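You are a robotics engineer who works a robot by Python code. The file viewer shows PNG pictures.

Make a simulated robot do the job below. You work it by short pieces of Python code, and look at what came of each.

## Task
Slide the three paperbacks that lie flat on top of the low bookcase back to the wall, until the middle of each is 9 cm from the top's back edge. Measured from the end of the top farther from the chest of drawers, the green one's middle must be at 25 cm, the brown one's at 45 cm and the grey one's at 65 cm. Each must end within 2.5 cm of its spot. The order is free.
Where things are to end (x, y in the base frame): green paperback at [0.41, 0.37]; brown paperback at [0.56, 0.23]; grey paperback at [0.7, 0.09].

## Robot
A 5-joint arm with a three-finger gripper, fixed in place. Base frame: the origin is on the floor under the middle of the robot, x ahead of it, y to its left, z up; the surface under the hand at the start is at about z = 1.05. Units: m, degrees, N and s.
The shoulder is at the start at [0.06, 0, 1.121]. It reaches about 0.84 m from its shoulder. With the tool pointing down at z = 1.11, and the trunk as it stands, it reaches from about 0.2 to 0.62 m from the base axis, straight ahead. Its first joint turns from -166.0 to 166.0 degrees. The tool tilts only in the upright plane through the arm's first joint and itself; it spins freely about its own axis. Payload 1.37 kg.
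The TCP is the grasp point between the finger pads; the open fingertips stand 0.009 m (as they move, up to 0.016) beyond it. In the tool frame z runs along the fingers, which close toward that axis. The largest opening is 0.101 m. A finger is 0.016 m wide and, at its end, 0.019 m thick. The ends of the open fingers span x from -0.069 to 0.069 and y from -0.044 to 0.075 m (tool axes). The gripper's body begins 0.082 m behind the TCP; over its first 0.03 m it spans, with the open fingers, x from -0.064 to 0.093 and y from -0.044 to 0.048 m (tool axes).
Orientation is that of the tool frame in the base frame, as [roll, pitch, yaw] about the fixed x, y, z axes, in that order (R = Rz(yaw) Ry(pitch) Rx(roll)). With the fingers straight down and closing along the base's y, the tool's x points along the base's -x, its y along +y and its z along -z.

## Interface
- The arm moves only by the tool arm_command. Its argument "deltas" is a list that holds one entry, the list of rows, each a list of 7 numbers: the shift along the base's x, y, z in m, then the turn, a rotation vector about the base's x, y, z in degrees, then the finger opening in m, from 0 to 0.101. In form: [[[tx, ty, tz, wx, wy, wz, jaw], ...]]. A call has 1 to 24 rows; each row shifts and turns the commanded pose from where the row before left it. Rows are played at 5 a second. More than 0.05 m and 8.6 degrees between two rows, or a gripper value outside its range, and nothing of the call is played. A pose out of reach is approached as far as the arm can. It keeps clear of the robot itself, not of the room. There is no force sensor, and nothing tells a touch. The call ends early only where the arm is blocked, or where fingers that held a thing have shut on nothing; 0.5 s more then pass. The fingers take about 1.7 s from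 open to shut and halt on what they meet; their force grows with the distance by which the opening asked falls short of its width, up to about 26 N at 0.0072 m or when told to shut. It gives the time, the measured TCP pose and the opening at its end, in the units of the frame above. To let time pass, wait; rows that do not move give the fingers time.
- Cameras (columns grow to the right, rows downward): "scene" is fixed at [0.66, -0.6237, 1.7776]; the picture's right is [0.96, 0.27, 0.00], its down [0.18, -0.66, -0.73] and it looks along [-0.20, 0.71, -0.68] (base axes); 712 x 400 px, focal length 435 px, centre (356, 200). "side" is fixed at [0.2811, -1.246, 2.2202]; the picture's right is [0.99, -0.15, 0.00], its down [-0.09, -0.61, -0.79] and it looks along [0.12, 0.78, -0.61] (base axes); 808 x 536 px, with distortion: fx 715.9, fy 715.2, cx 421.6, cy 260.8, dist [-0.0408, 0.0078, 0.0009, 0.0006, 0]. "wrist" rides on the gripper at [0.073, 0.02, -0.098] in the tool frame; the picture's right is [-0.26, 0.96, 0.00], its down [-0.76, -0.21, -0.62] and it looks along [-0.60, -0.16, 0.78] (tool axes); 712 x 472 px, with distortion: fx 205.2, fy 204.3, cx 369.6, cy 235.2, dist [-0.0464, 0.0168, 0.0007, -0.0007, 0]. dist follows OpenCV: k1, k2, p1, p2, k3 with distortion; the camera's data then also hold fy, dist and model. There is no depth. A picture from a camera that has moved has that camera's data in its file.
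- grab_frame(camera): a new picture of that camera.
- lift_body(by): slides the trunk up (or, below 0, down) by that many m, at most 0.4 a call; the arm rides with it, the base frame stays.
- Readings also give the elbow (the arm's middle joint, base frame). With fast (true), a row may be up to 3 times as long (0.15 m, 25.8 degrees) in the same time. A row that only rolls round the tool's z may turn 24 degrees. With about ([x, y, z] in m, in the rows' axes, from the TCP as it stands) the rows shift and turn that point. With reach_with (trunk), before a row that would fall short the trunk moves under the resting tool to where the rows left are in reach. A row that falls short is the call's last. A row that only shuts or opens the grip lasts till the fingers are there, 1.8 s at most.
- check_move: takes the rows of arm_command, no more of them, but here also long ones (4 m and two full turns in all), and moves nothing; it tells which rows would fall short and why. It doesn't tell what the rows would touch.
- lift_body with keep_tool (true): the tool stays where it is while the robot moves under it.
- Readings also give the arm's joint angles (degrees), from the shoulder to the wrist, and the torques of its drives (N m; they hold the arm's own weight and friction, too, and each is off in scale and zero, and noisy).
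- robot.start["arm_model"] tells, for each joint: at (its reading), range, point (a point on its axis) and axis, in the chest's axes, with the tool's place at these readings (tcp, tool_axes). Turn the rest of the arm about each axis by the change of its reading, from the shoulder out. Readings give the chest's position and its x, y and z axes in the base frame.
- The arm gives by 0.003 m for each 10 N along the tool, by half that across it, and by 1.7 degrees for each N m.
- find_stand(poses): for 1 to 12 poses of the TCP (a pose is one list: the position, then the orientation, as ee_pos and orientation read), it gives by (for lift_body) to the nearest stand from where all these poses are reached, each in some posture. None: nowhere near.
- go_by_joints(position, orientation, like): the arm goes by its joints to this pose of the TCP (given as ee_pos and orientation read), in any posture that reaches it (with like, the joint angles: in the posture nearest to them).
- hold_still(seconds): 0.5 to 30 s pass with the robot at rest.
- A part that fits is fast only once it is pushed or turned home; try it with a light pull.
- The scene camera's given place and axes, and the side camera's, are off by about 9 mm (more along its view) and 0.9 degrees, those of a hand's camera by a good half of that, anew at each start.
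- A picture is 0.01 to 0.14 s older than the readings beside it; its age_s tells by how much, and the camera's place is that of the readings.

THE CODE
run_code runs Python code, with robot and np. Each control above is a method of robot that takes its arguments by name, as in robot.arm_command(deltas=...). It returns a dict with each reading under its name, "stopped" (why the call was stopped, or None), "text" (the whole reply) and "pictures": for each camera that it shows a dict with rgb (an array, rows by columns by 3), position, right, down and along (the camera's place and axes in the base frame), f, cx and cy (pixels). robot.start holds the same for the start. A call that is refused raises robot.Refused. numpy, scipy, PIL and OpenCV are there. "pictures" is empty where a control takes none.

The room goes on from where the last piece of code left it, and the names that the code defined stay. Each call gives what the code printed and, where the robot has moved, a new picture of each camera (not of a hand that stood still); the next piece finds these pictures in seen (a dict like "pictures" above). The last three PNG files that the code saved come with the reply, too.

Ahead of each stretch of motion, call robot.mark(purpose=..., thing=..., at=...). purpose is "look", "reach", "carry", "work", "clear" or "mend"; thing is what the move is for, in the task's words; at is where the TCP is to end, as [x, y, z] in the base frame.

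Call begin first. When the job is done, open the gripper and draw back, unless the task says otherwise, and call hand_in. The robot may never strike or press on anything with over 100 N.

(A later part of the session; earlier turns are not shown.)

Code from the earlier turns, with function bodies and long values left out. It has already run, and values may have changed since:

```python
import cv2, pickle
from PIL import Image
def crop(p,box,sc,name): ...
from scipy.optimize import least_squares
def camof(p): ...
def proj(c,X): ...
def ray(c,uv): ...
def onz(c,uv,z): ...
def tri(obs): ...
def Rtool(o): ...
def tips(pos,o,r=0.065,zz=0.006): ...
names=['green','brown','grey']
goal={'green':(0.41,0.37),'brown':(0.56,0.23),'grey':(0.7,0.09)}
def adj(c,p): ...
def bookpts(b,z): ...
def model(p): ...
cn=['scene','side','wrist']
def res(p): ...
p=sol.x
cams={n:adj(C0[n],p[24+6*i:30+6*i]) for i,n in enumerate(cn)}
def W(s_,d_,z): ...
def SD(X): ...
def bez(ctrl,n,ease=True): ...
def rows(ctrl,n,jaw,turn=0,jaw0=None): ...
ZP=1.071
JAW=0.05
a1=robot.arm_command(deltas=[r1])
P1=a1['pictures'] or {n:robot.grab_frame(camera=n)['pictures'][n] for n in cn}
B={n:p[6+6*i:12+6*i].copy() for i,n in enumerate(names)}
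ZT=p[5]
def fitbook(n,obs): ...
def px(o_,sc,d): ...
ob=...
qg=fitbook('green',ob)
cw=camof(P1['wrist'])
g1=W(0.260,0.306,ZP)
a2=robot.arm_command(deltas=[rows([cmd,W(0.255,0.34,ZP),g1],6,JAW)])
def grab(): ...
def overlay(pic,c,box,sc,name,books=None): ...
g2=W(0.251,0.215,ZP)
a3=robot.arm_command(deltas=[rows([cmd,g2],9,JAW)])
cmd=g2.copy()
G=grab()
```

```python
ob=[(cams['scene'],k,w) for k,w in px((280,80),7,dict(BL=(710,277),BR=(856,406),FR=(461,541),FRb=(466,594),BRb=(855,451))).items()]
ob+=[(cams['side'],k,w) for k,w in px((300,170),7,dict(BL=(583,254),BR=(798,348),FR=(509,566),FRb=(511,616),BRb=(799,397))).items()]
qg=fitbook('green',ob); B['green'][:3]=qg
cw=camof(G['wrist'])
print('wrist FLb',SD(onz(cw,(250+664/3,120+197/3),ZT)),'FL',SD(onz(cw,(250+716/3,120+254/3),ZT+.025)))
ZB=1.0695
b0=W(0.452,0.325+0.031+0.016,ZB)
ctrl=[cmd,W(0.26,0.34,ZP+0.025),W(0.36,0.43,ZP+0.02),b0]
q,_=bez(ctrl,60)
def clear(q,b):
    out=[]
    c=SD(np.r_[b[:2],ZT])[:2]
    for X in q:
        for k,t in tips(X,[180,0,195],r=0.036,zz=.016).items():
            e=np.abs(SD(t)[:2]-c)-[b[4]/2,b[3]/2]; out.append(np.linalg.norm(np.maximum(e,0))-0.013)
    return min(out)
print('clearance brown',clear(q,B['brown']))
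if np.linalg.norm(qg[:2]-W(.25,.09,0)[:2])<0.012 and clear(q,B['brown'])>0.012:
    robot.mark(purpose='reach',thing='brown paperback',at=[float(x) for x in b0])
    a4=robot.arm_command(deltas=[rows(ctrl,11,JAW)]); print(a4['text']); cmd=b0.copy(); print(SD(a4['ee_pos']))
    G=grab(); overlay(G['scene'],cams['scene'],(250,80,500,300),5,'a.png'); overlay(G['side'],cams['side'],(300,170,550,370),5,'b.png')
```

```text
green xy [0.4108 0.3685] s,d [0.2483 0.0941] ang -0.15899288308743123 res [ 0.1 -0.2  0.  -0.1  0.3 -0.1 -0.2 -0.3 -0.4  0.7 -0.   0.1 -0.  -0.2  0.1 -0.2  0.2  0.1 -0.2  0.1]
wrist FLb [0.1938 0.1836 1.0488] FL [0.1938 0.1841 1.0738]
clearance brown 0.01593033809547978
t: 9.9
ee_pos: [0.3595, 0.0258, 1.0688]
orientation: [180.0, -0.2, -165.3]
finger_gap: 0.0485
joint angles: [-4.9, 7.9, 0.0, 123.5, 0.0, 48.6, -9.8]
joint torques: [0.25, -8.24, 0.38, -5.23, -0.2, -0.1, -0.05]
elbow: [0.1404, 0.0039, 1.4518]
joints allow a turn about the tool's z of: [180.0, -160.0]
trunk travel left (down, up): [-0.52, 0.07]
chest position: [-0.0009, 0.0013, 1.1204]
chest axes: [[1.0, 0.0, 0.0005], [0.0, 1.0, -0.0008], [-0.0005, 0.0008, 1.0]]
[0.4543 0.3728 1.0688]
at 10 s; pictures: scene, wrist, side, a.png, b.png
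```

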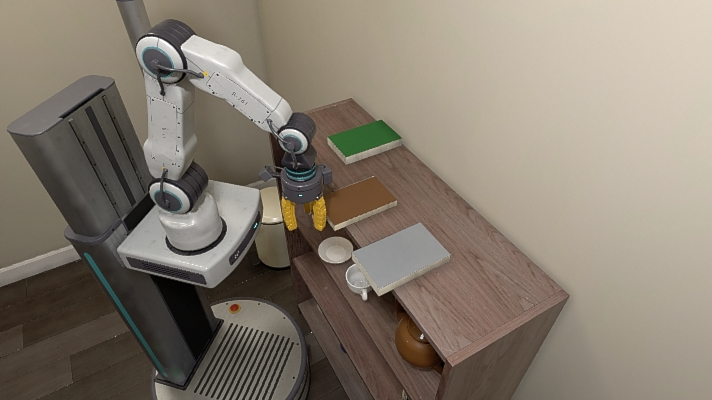

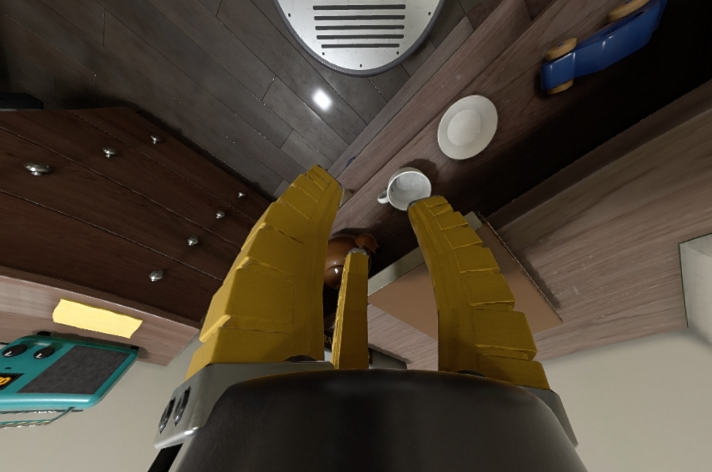

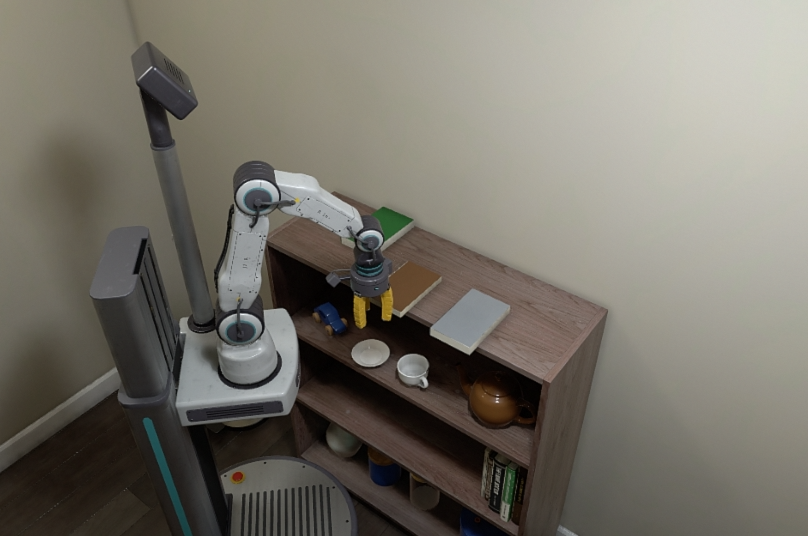

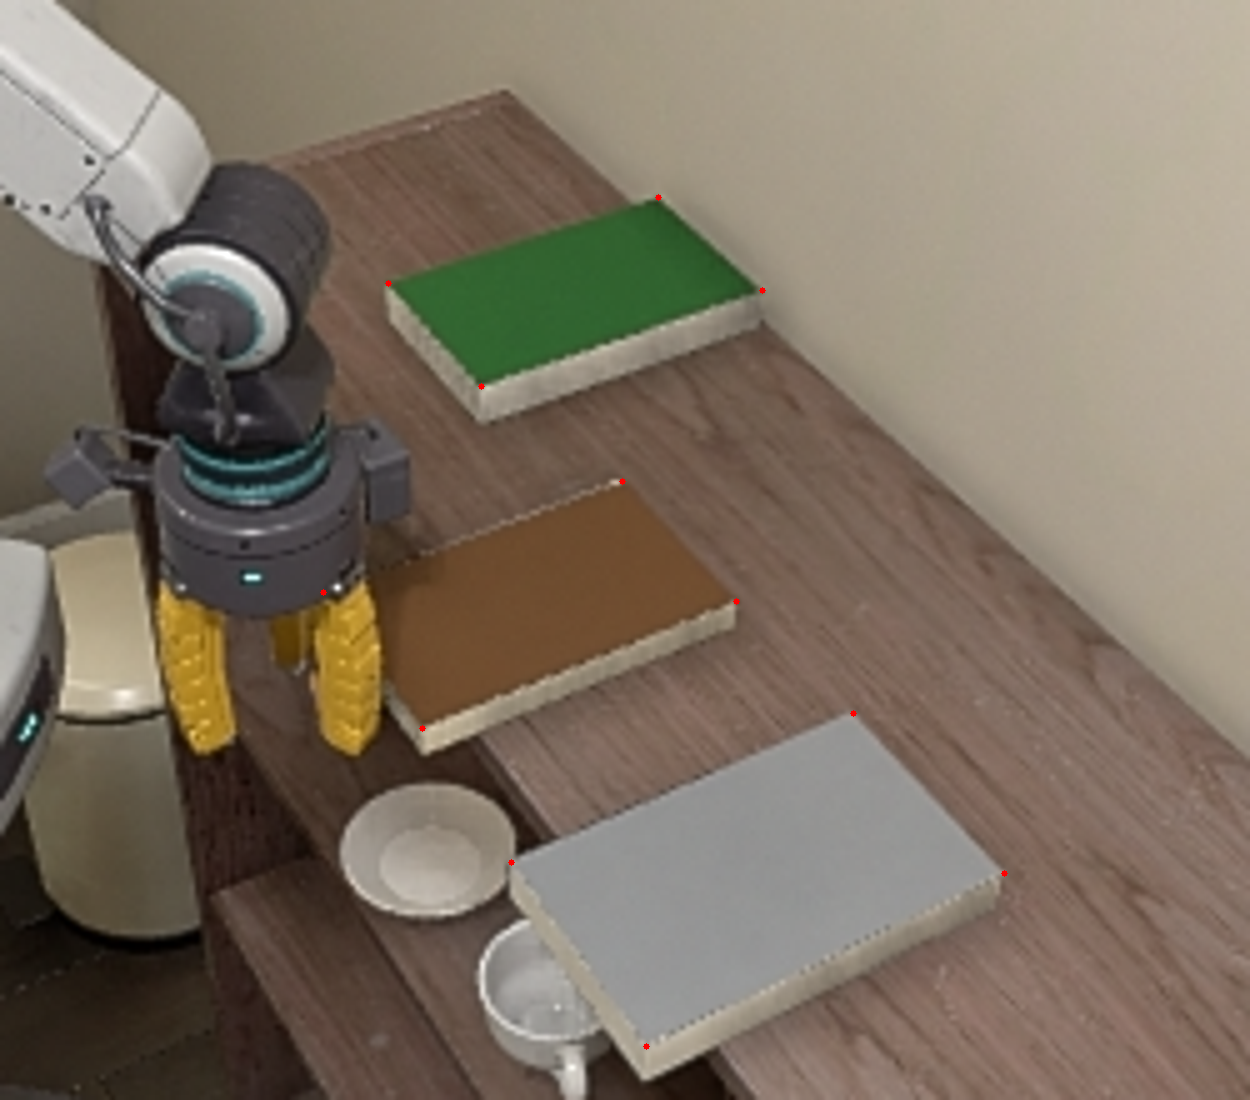

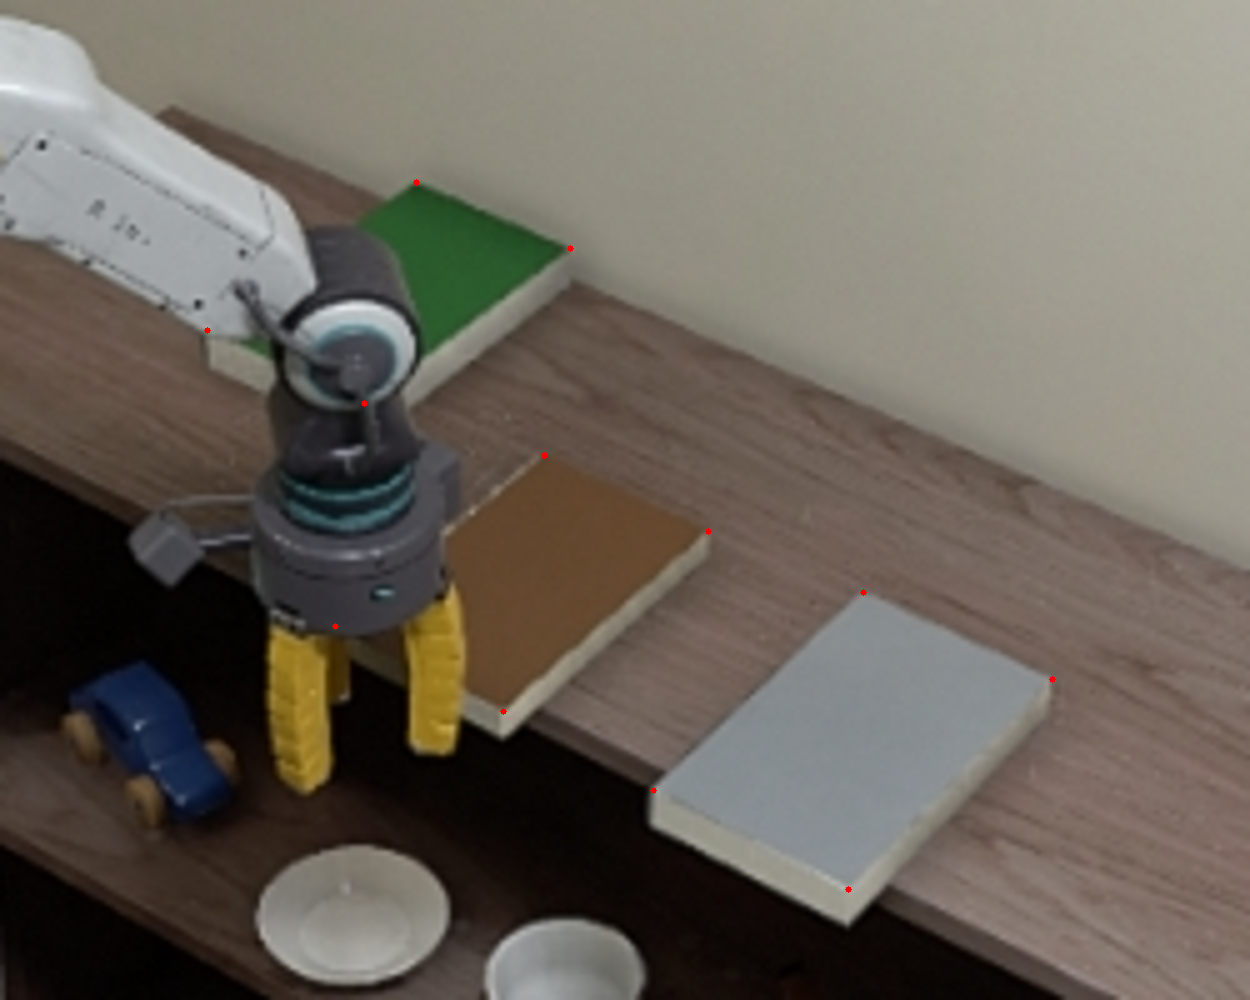

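```python
b1=W(0.450,0.206,1.071)
robot.mark(purpose='work',thing='brown paperback',at=[float(x) for x in b1])
a5=robot.arm_command(deltas=[rows([cmd,W(.452,.36,1.0712),W(.451,.32,1.0712),b1],13,JAW)]); print(a5['text']); cmd=b1.copy(); print(SD(a5['ee_pos']))
G=grab(); crop(G['scene'],(310,110,490,250),7,'a.png'); crop(G['side'],(350,190,530,330),7,'b.png')
```

```text
t: 12.9
ee_pos: [0.4747, 0.1461, 1.0704]
orientation: [-180.0, -0.1, -165.1]
finger_gap: 0.0485
joint angles: [-19.2, 28.5, 0.0, 90.0, 0.0, 61.6, 4.2]
joint torques: [0.15, -12.3, 0.07, -5.69, -0.11, -0.36, -0.09]
elbow: [0.2388, 0.0632, 1.3987]
joints allow a turn about the tool's z of: [160.0, -170.0]
trunk travel left (down, up): [-0.52, 0.07]
chest position: [-0.0005, 0.0016, 1.1204]
chest axes: [[1.0, 0.0, 0.0001], [0.0, 1.0, -0.001], [-0.0001, 0.001, 1.0]]
[0.4508 0.2062 1.0704]
at 13 s; pictures: scene, wrist, side, a.png, b.png
```

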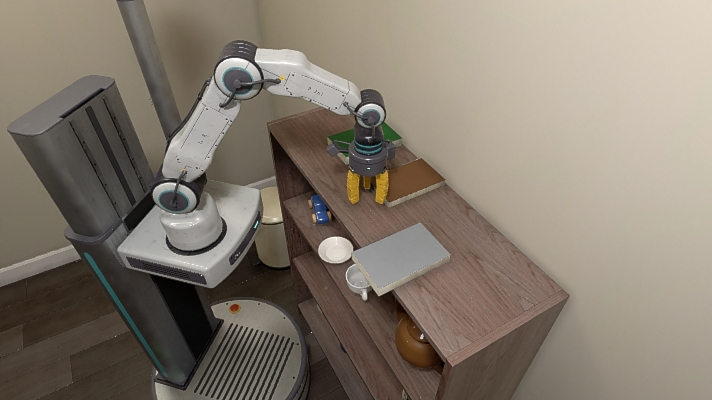

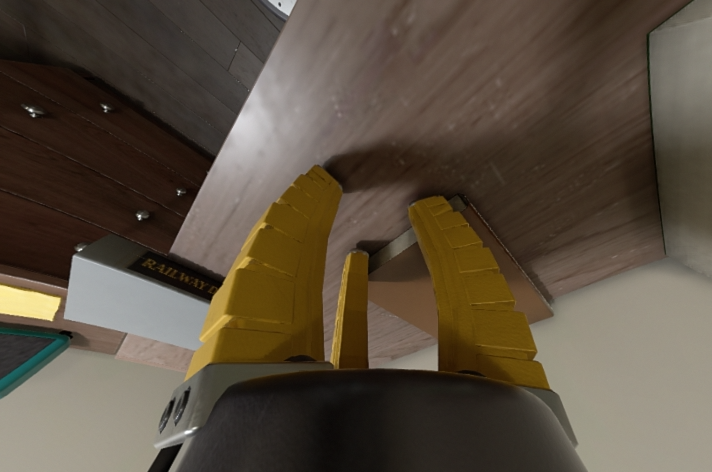

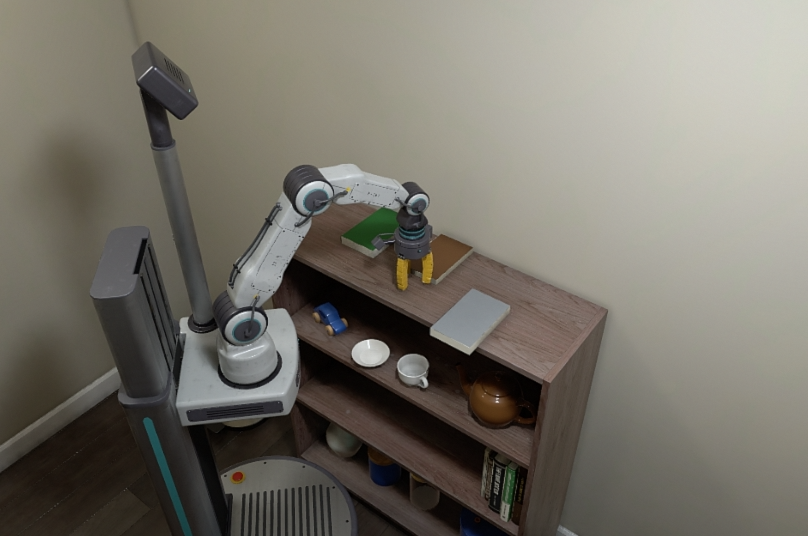

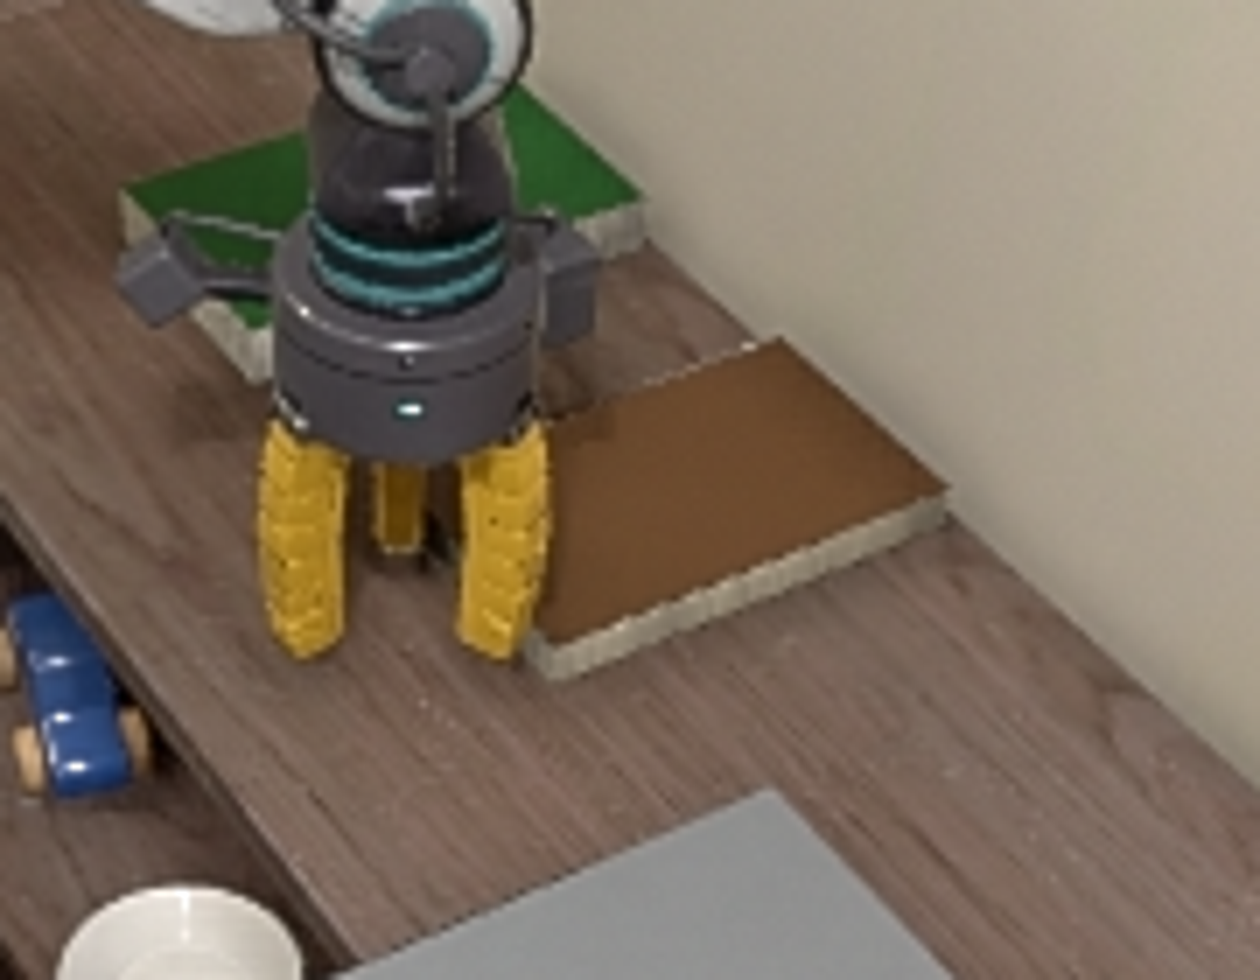

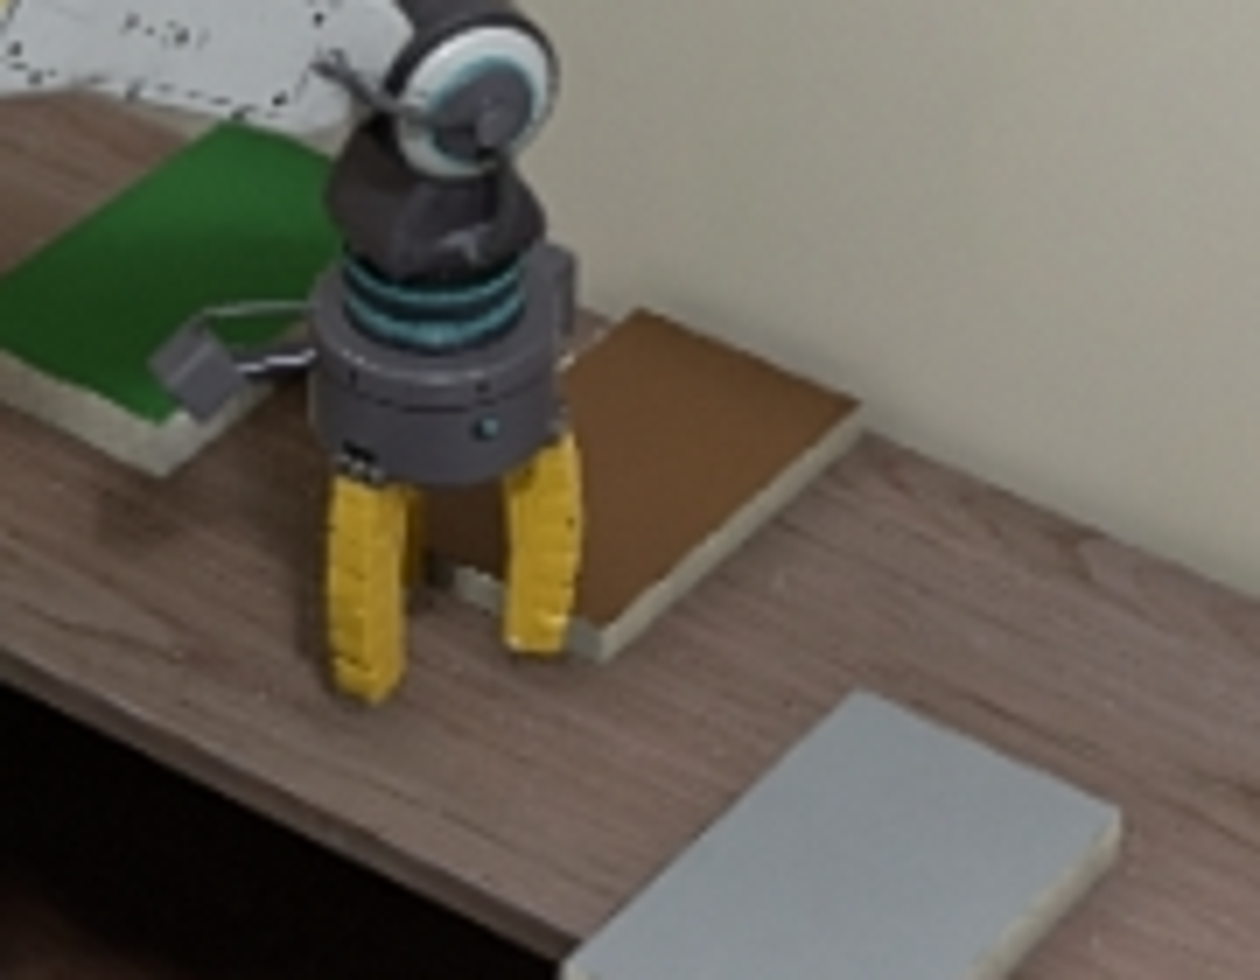

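```python
ob=[(cams['scene'],k,w) for k,w in px((310,110),7,dict(BL=(778,335),BR=(949,488),FR=(553,648),FRb=(555,683),BRb=(947,519))).items()]
ob+=[(cams['side'],k,w) for k,w in px((350,190),7,dict(BL=(640,307),BR=(863,402),FR=(600,629),FRb=(600,663),BRb=(863,432))).items()]
qb=fitbook('brown',ob); B['brown'][:3]=qb
ZG=1.073
y0=W(0.651,0.331+0.031+0.016,ZG)
ctrl=[cmd,W(0.46,0.345,ZG+0.025),W(0.555,0.44,ZG+0.02),y0]
q,_=bez(ctrl,60); print('clearance grey',clear(q,B['grey']))
if np.linalg.norm(qb[:2]-W(.45,.09,0)[:2])<0.012 and clear(q,B['grey'])>0.012:
    robot.mark(purpose='reach',thing='grey paperback',at=[float(x) for x in y0])
    a6=robot.arm_command(deltas=[rows(ctrl,11,JAW)]); print(a6['text']); cmd=y0.copy(); print(SD(a6['ee_pos']))
    G=grab(); overlay(G['scene'],cams['scene'],(280,100,530,320),5,'a.png'); overlay(G['side'],cams['side'],(320,190,570,390),5,'b.png')
```

```text
brown xy [0.5565 0.2292] s,d [0.4499 0.0896] ang -0.20494422262225184 res [ 0.4 -0.1  0.3 -0.1  0.3 -0.2 -0.3 -0.2 -0.3  0.5 -0.3 -0.2 -0.2  0.   0.3 -0.1  0.2  0.1 -0.5  0.6]
clearance grey 0.01632806030515911
t: 16.1
ee_pos: [0.4946, -0.1184, 1.0738]
orientation: [179.9, 0.0, -165.1]
finger_gap: 0.0485
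joint angles: [15.4, 30.2, 0.0, 86.5, 0.0, 63.3, -30.4]
joint torques: [0.07, -13.11, 0.13, -6.0, -0.15, -0.13, -0.12]
elbow: [0.2544, -0.0531, 1.3955]
joints allow a turn about the tool's z of: [200.0, -140.0]
trunk travel left (down, up): [-0.52, 0.07]
chest position: [-0.0004, 0.0008, 1.1204]
chest axes: [[1.0, 0.0, 0.0], [0.0, 1.0, -0.0004], [0.0, 0.0004, 1.0]]
[0.6517 0.3793 1.0738]
at 16 s; pictures: scene, wrist, side, a.png, b.png
```

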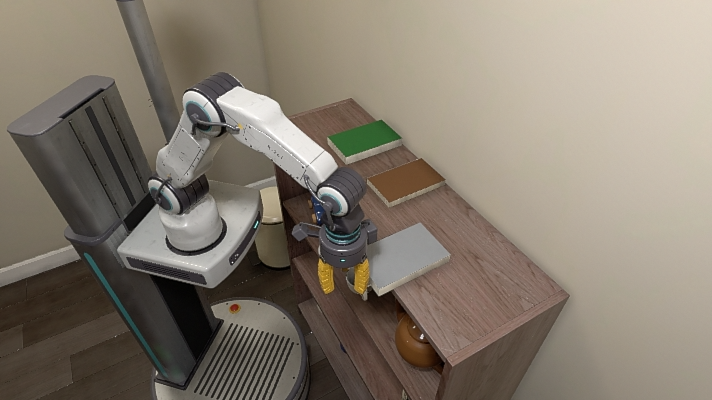

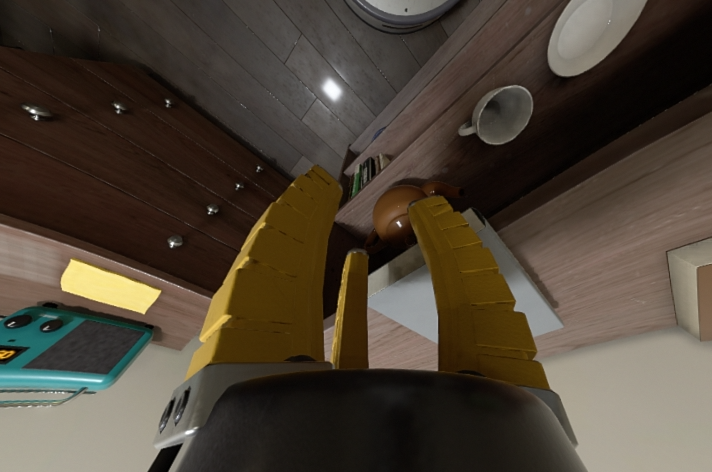

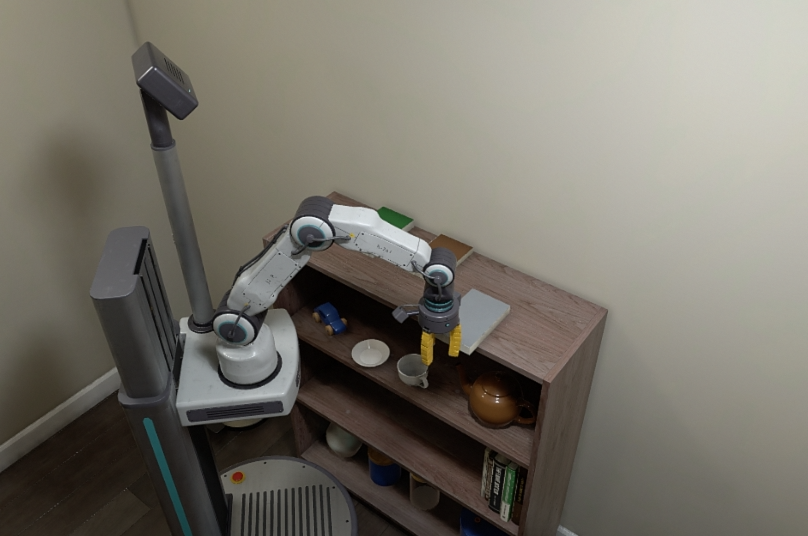

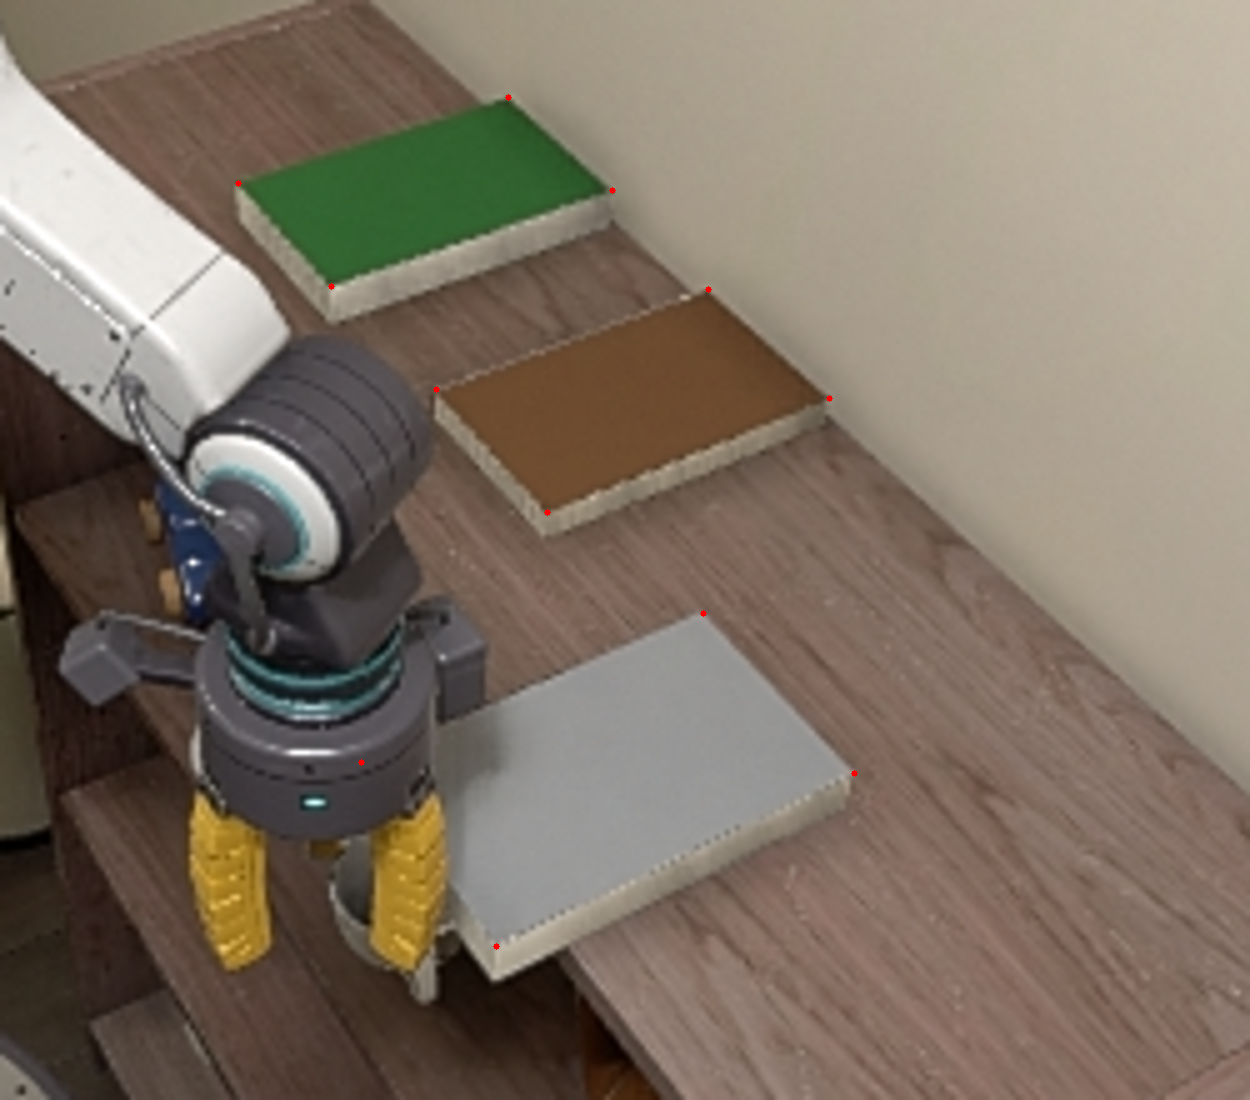

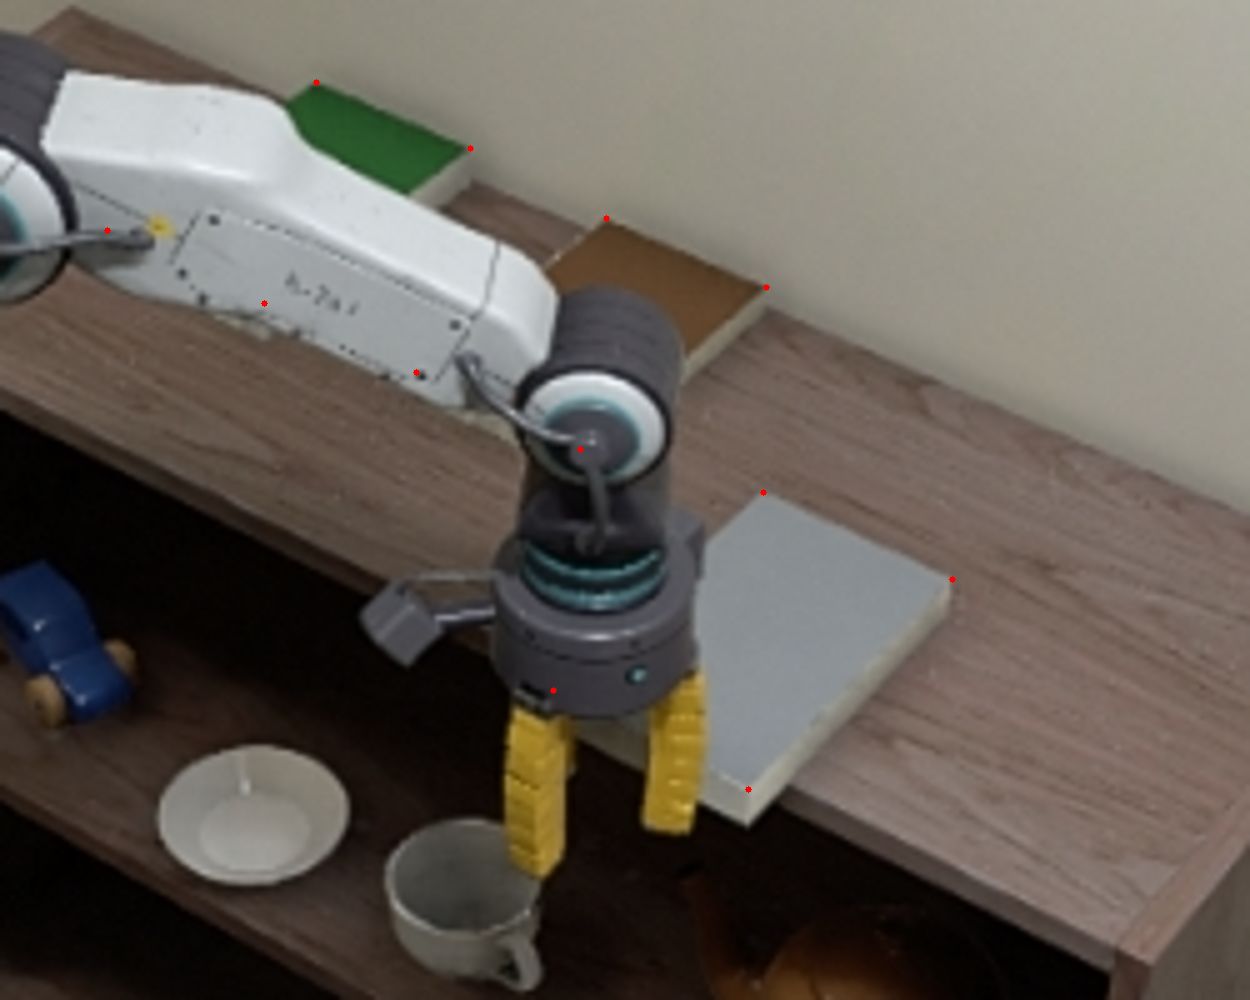

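```python
y1=W(0.650,0.2125,ZG)
rr=rows([cmd,y1],13,JAW)
c=robot.check_move(deltas=[rr]); print(c['text'])
if 'every row is in reach' in c['text']:
    robot.mark(purpose='work',thing='grey paperback',at=[float(x) for x in y1])
    a7=robot.arm_command(deltas=[rr]); print(a7['text']); cmd=y1.copy(); print(SD(a7['ee_pos']))
    G=grab(); crop(G['scene'],(360,150,540,290),7,'a.png'); crop(G['side'],(410,220,590,360),7,'b.png')
```

```text
every row is in reach
t: 19.2
ee_pos: [0.6121, 0.0008, 1.0735]
orientation: [179.9, -0.1, -165.1]
finger_gap: 0.0486
joint angles: [0.0, 51.6, 0.0, 44.9, 0.0, 83.6, -15.0]
joint torques: [0.15, -16.68, 0.21, -5.98, -0.18, -0.19, -0.1]
elbow: [0.3451, 0.0001, 1.3016]
joints allow a turn about the tool's z of: [180.0, -150.0]
trunk travel left (down, up): [-0.52, 0.07]
chest position: [0.0011, 0.0023, 1.121]
chest axes: [[1.0, 0.0, -0.0004], [0.0, 1.0, -0.0006], [0.0004, 0.0006, 1.0]]
[0.6506 0.212  1.0735]
at 19 s; pictures: scene, wrist, side, a.png, b.png
```

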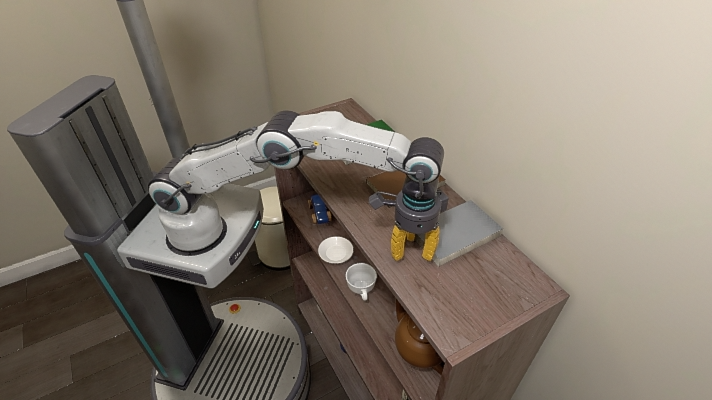

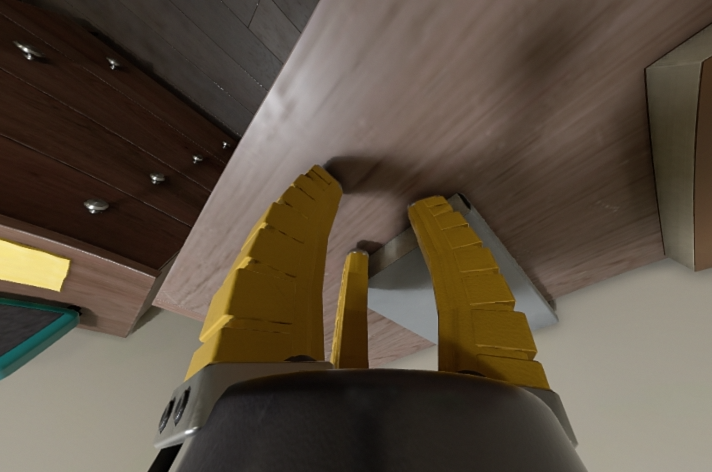

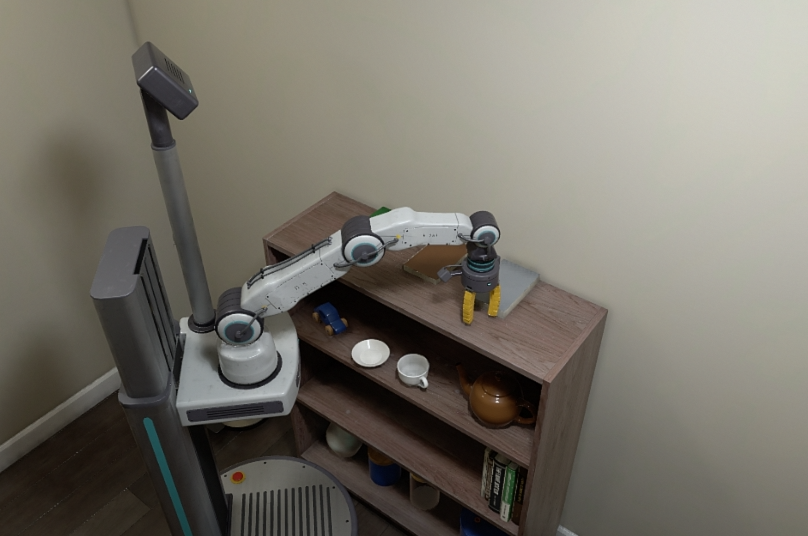

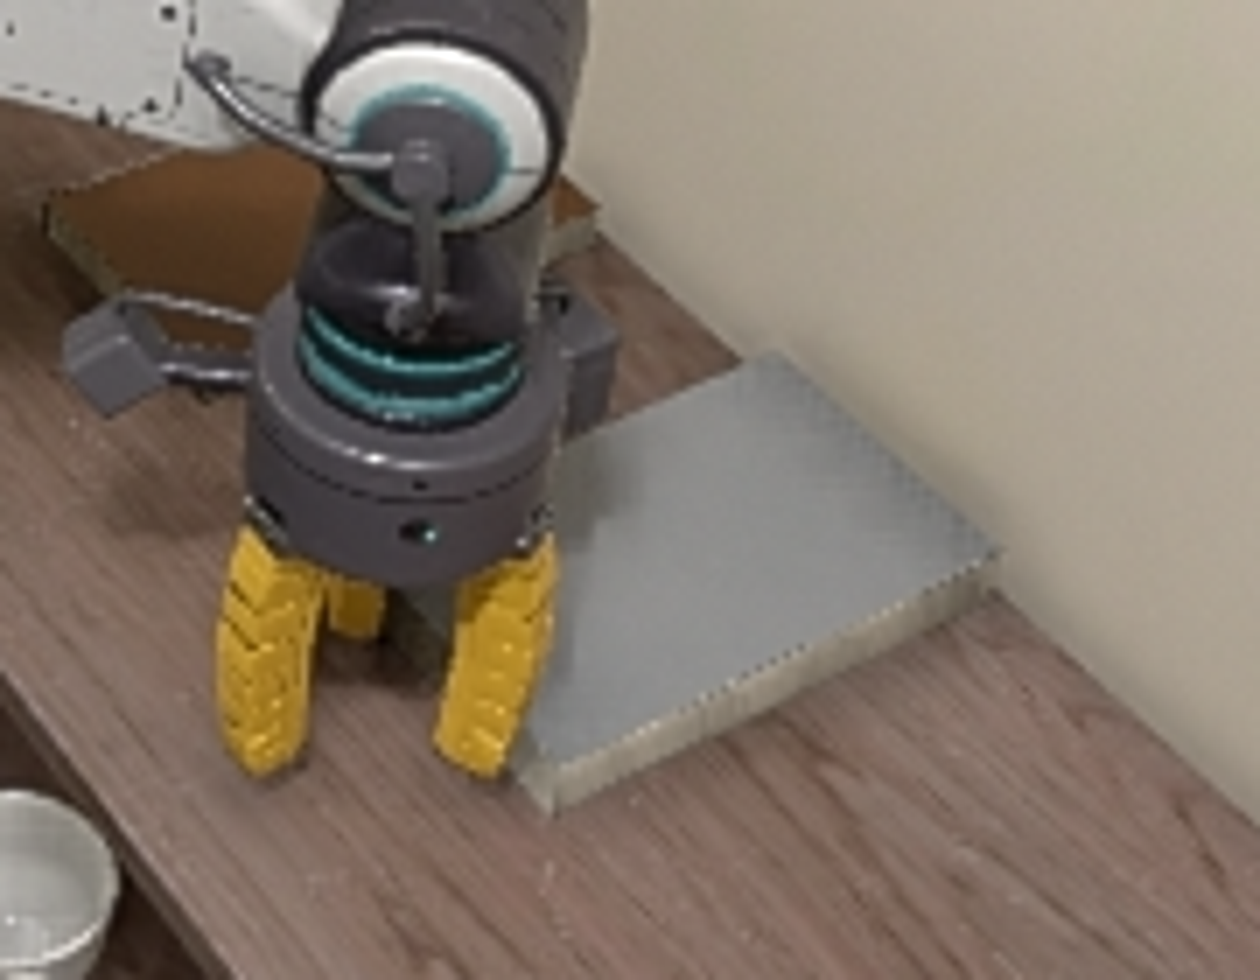

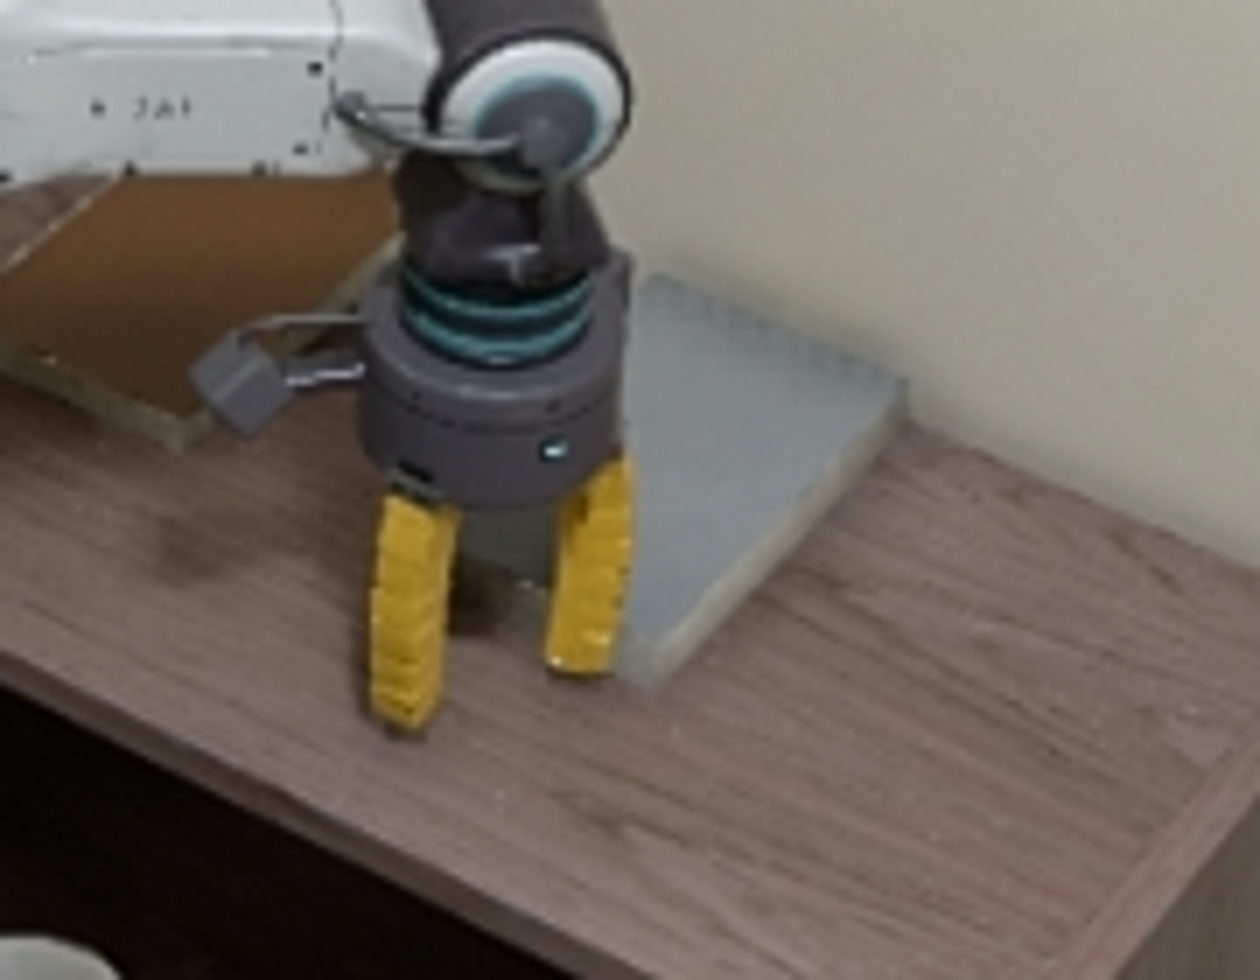

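```python
ob=[(cams['scene'],k,w) for k,w in px((360,150),7,dict(BL=(777,345),BR=(1003,551),FR=(553,768),FRb=(553,815),BRb=(997,592))).items()]
ob+=[(cams['side'],k,w) for k,w in px((410,220),7,dict(BL=(659,271),BR=(908,381),FR=(651,646),FRb=(650,692),BRb=(907,420))).items()]
qy=fitbook('grey',ob); B['grey'][:3]=qy
e=W(0.60,0.37,1.20)
rr=rows([cmd,W(0.648,0.29,ZG+0.01),e],9,0.1)
for r in rr[:2]: r[6]=JAW
c=robot.check_move(deltas=[rr]); print(c['text'])
if np.linalg.norm(qy[:2]-W(.65,.09,0)[:2])<0.012 and 'every row is in reach' in c['text']:
    robot.mark(purpose='clear',thing='grey paperback',at=[float(x) for x in e])
    a8=robot.arm_command(deltas=[rr]); print(a8['text']); cmd=e.copy()
    G=grab(); overlay(G['scene'],cams['scene'],(280,90,580,320),4,'a.png'); overlay(G['side'],cams['side'],(300,180,620,440),4,'b.png')
    for n in names: print(n,B[n][:2],np.linalg.norm(B[n][:2]-goal[n]))
```

```text
grey xy [0.6971 0.085 ] s,d [0.6513 0.0923] ang -0.1330881832859722 res [ 0.2  0.7  0.1 -0.1  0.7 -0.4 -0.6 -0.7 -1.2  0.6 -0.5 -0.1  0.5 -0.1  0.8 -0.4  0.2 -0.4 -0.2  0.8]
every row is in reach
t: 21.4
ee_pos: [0.4649, -0.0763, 1.1993]
orientation: [-180.0, 0.2, -164.9]
finger_gap: 0.0977
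joint angles: [10.8, 19.5, 0.0, 76.6, 0.0, 83.7, -25.8]
joint torques: [0.68, -10.33, 0.22, -6.6, -0.18, 0.1, -0.15]
elbow: [0.2034, -0.028, 1.429]
joints allow a turn about the tool's z of: [190.0, -140.0]
trunk travel left (down, up): [-0.52, 0.07]
chest position: [-0.0003, 0.0007, 1.1214]
chest axes: [[1.0, 0.0, 0.0001], [0.0, 1.0, -0.0006], [-0.0001, 0.0006, 1.0]]
green [0.4108 0.3685] 0.001671258175729945
brown [0.5565 0.2292] 0.0035801065459846815
grey [0.6971 0.085 ] 0.005787137198931453
at 21 s; pictures: scene, wrist, side, a.png, b.png
```

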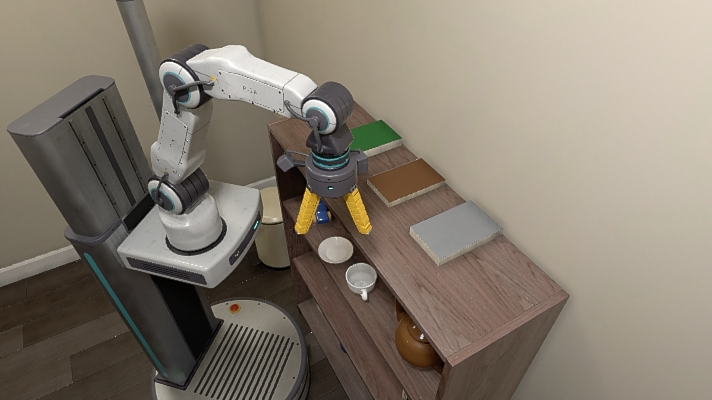

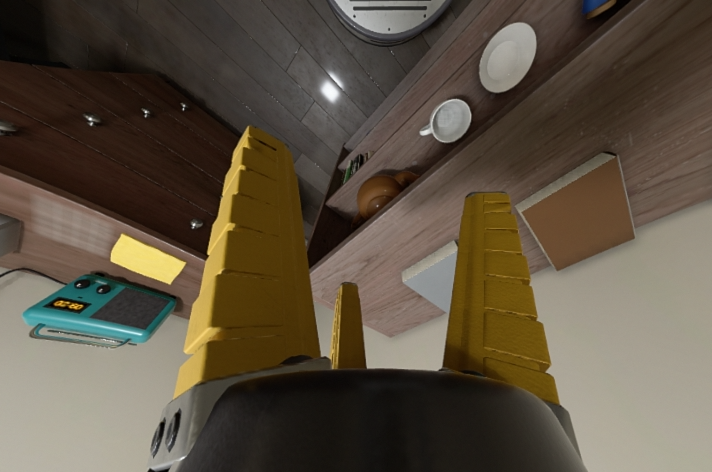

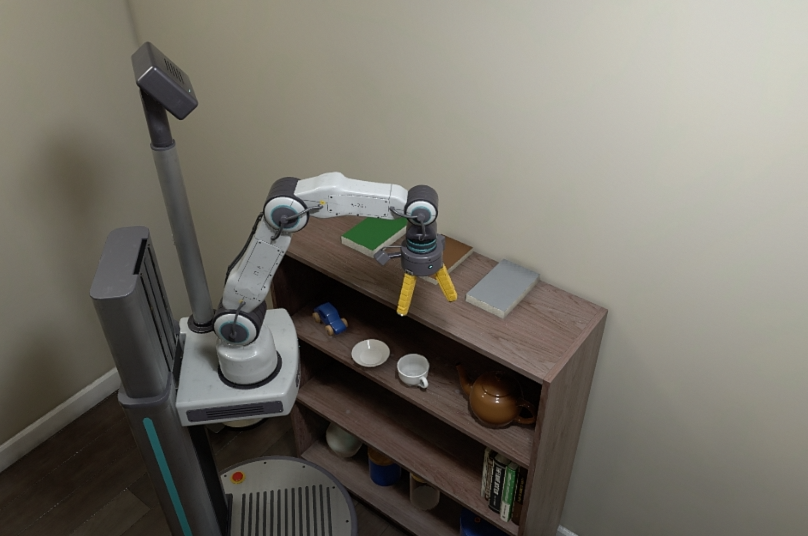

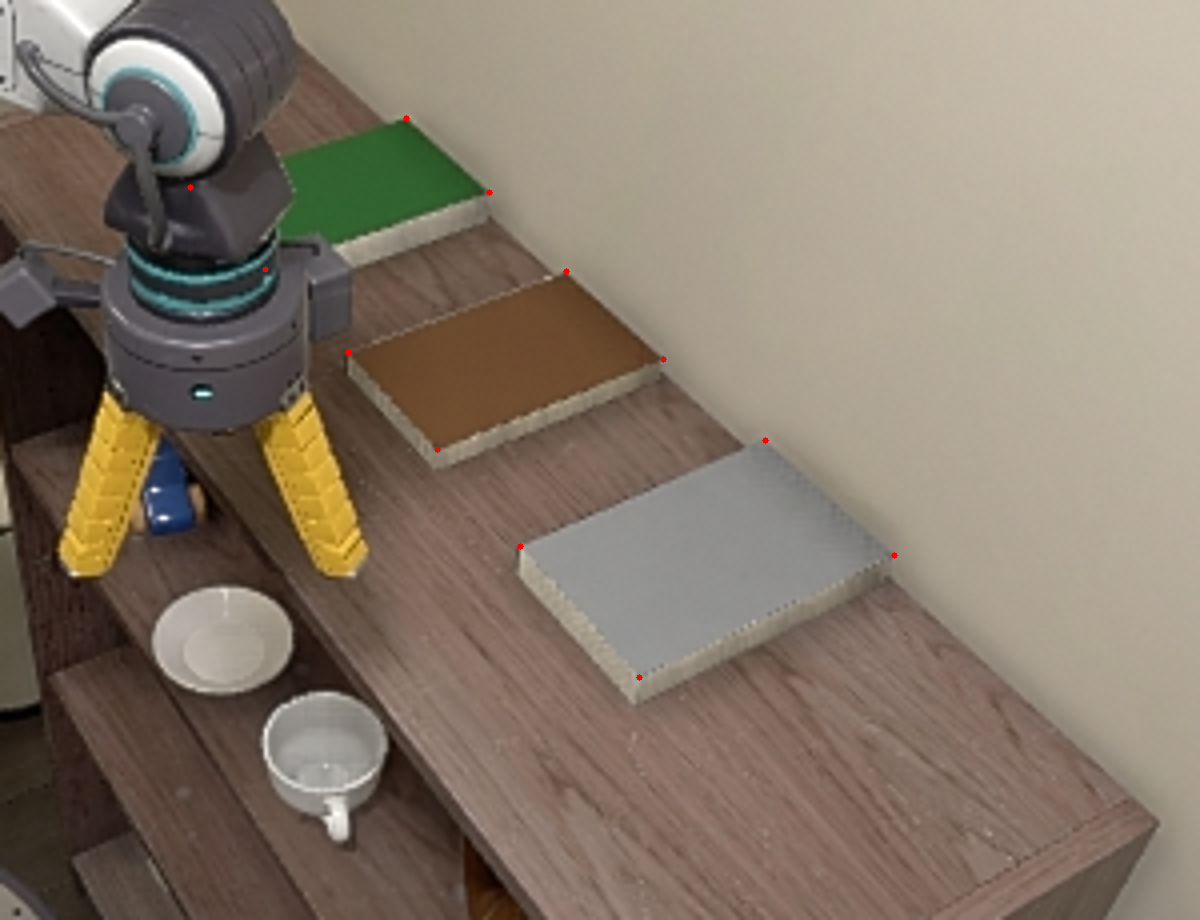

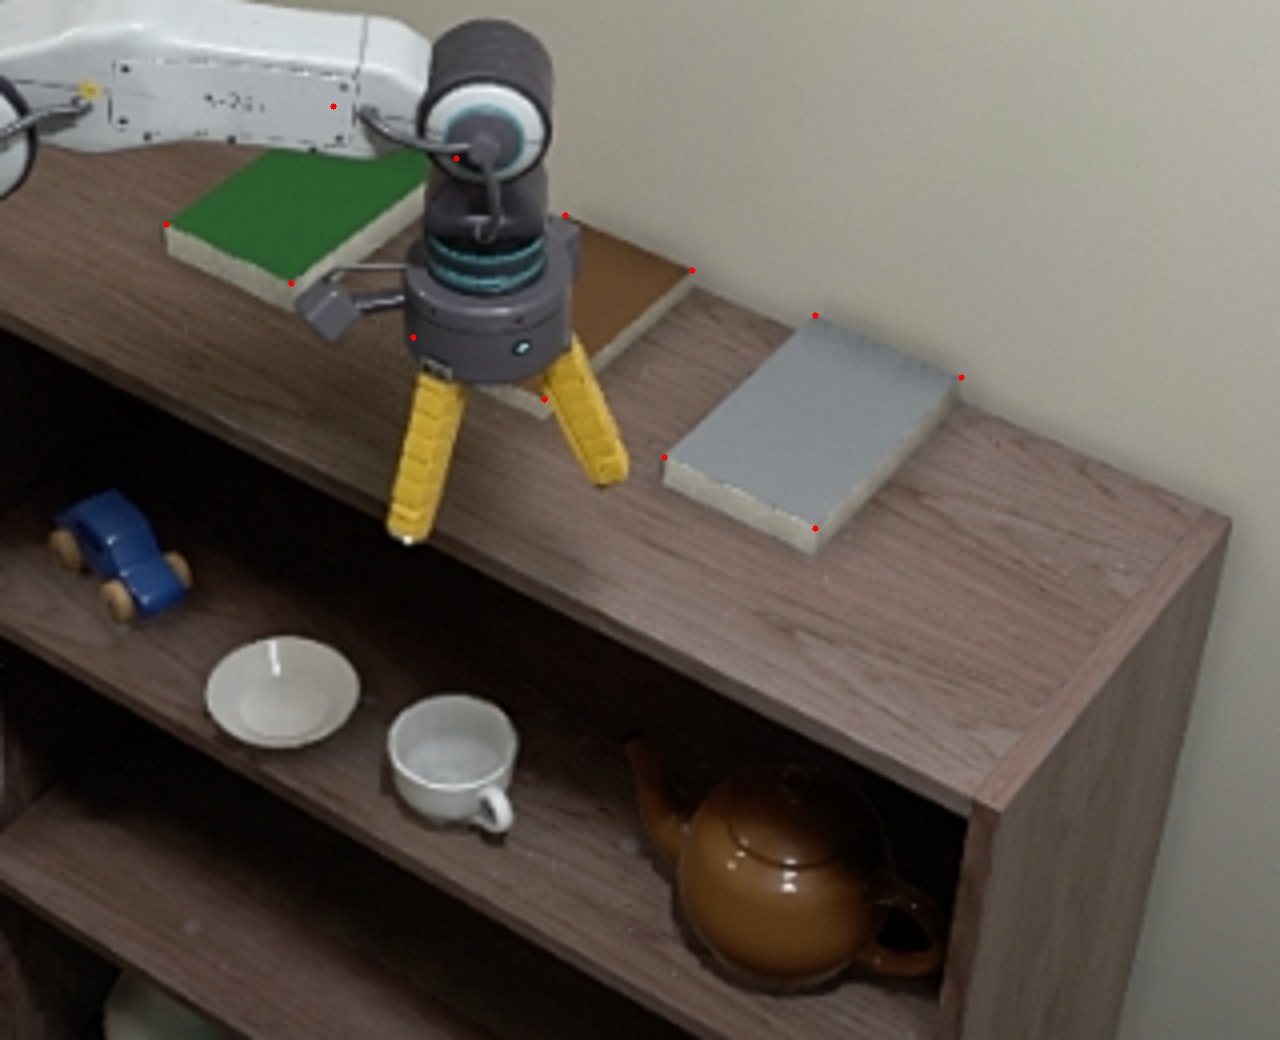

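Request:
hand_in()

```text
Handed in.
```

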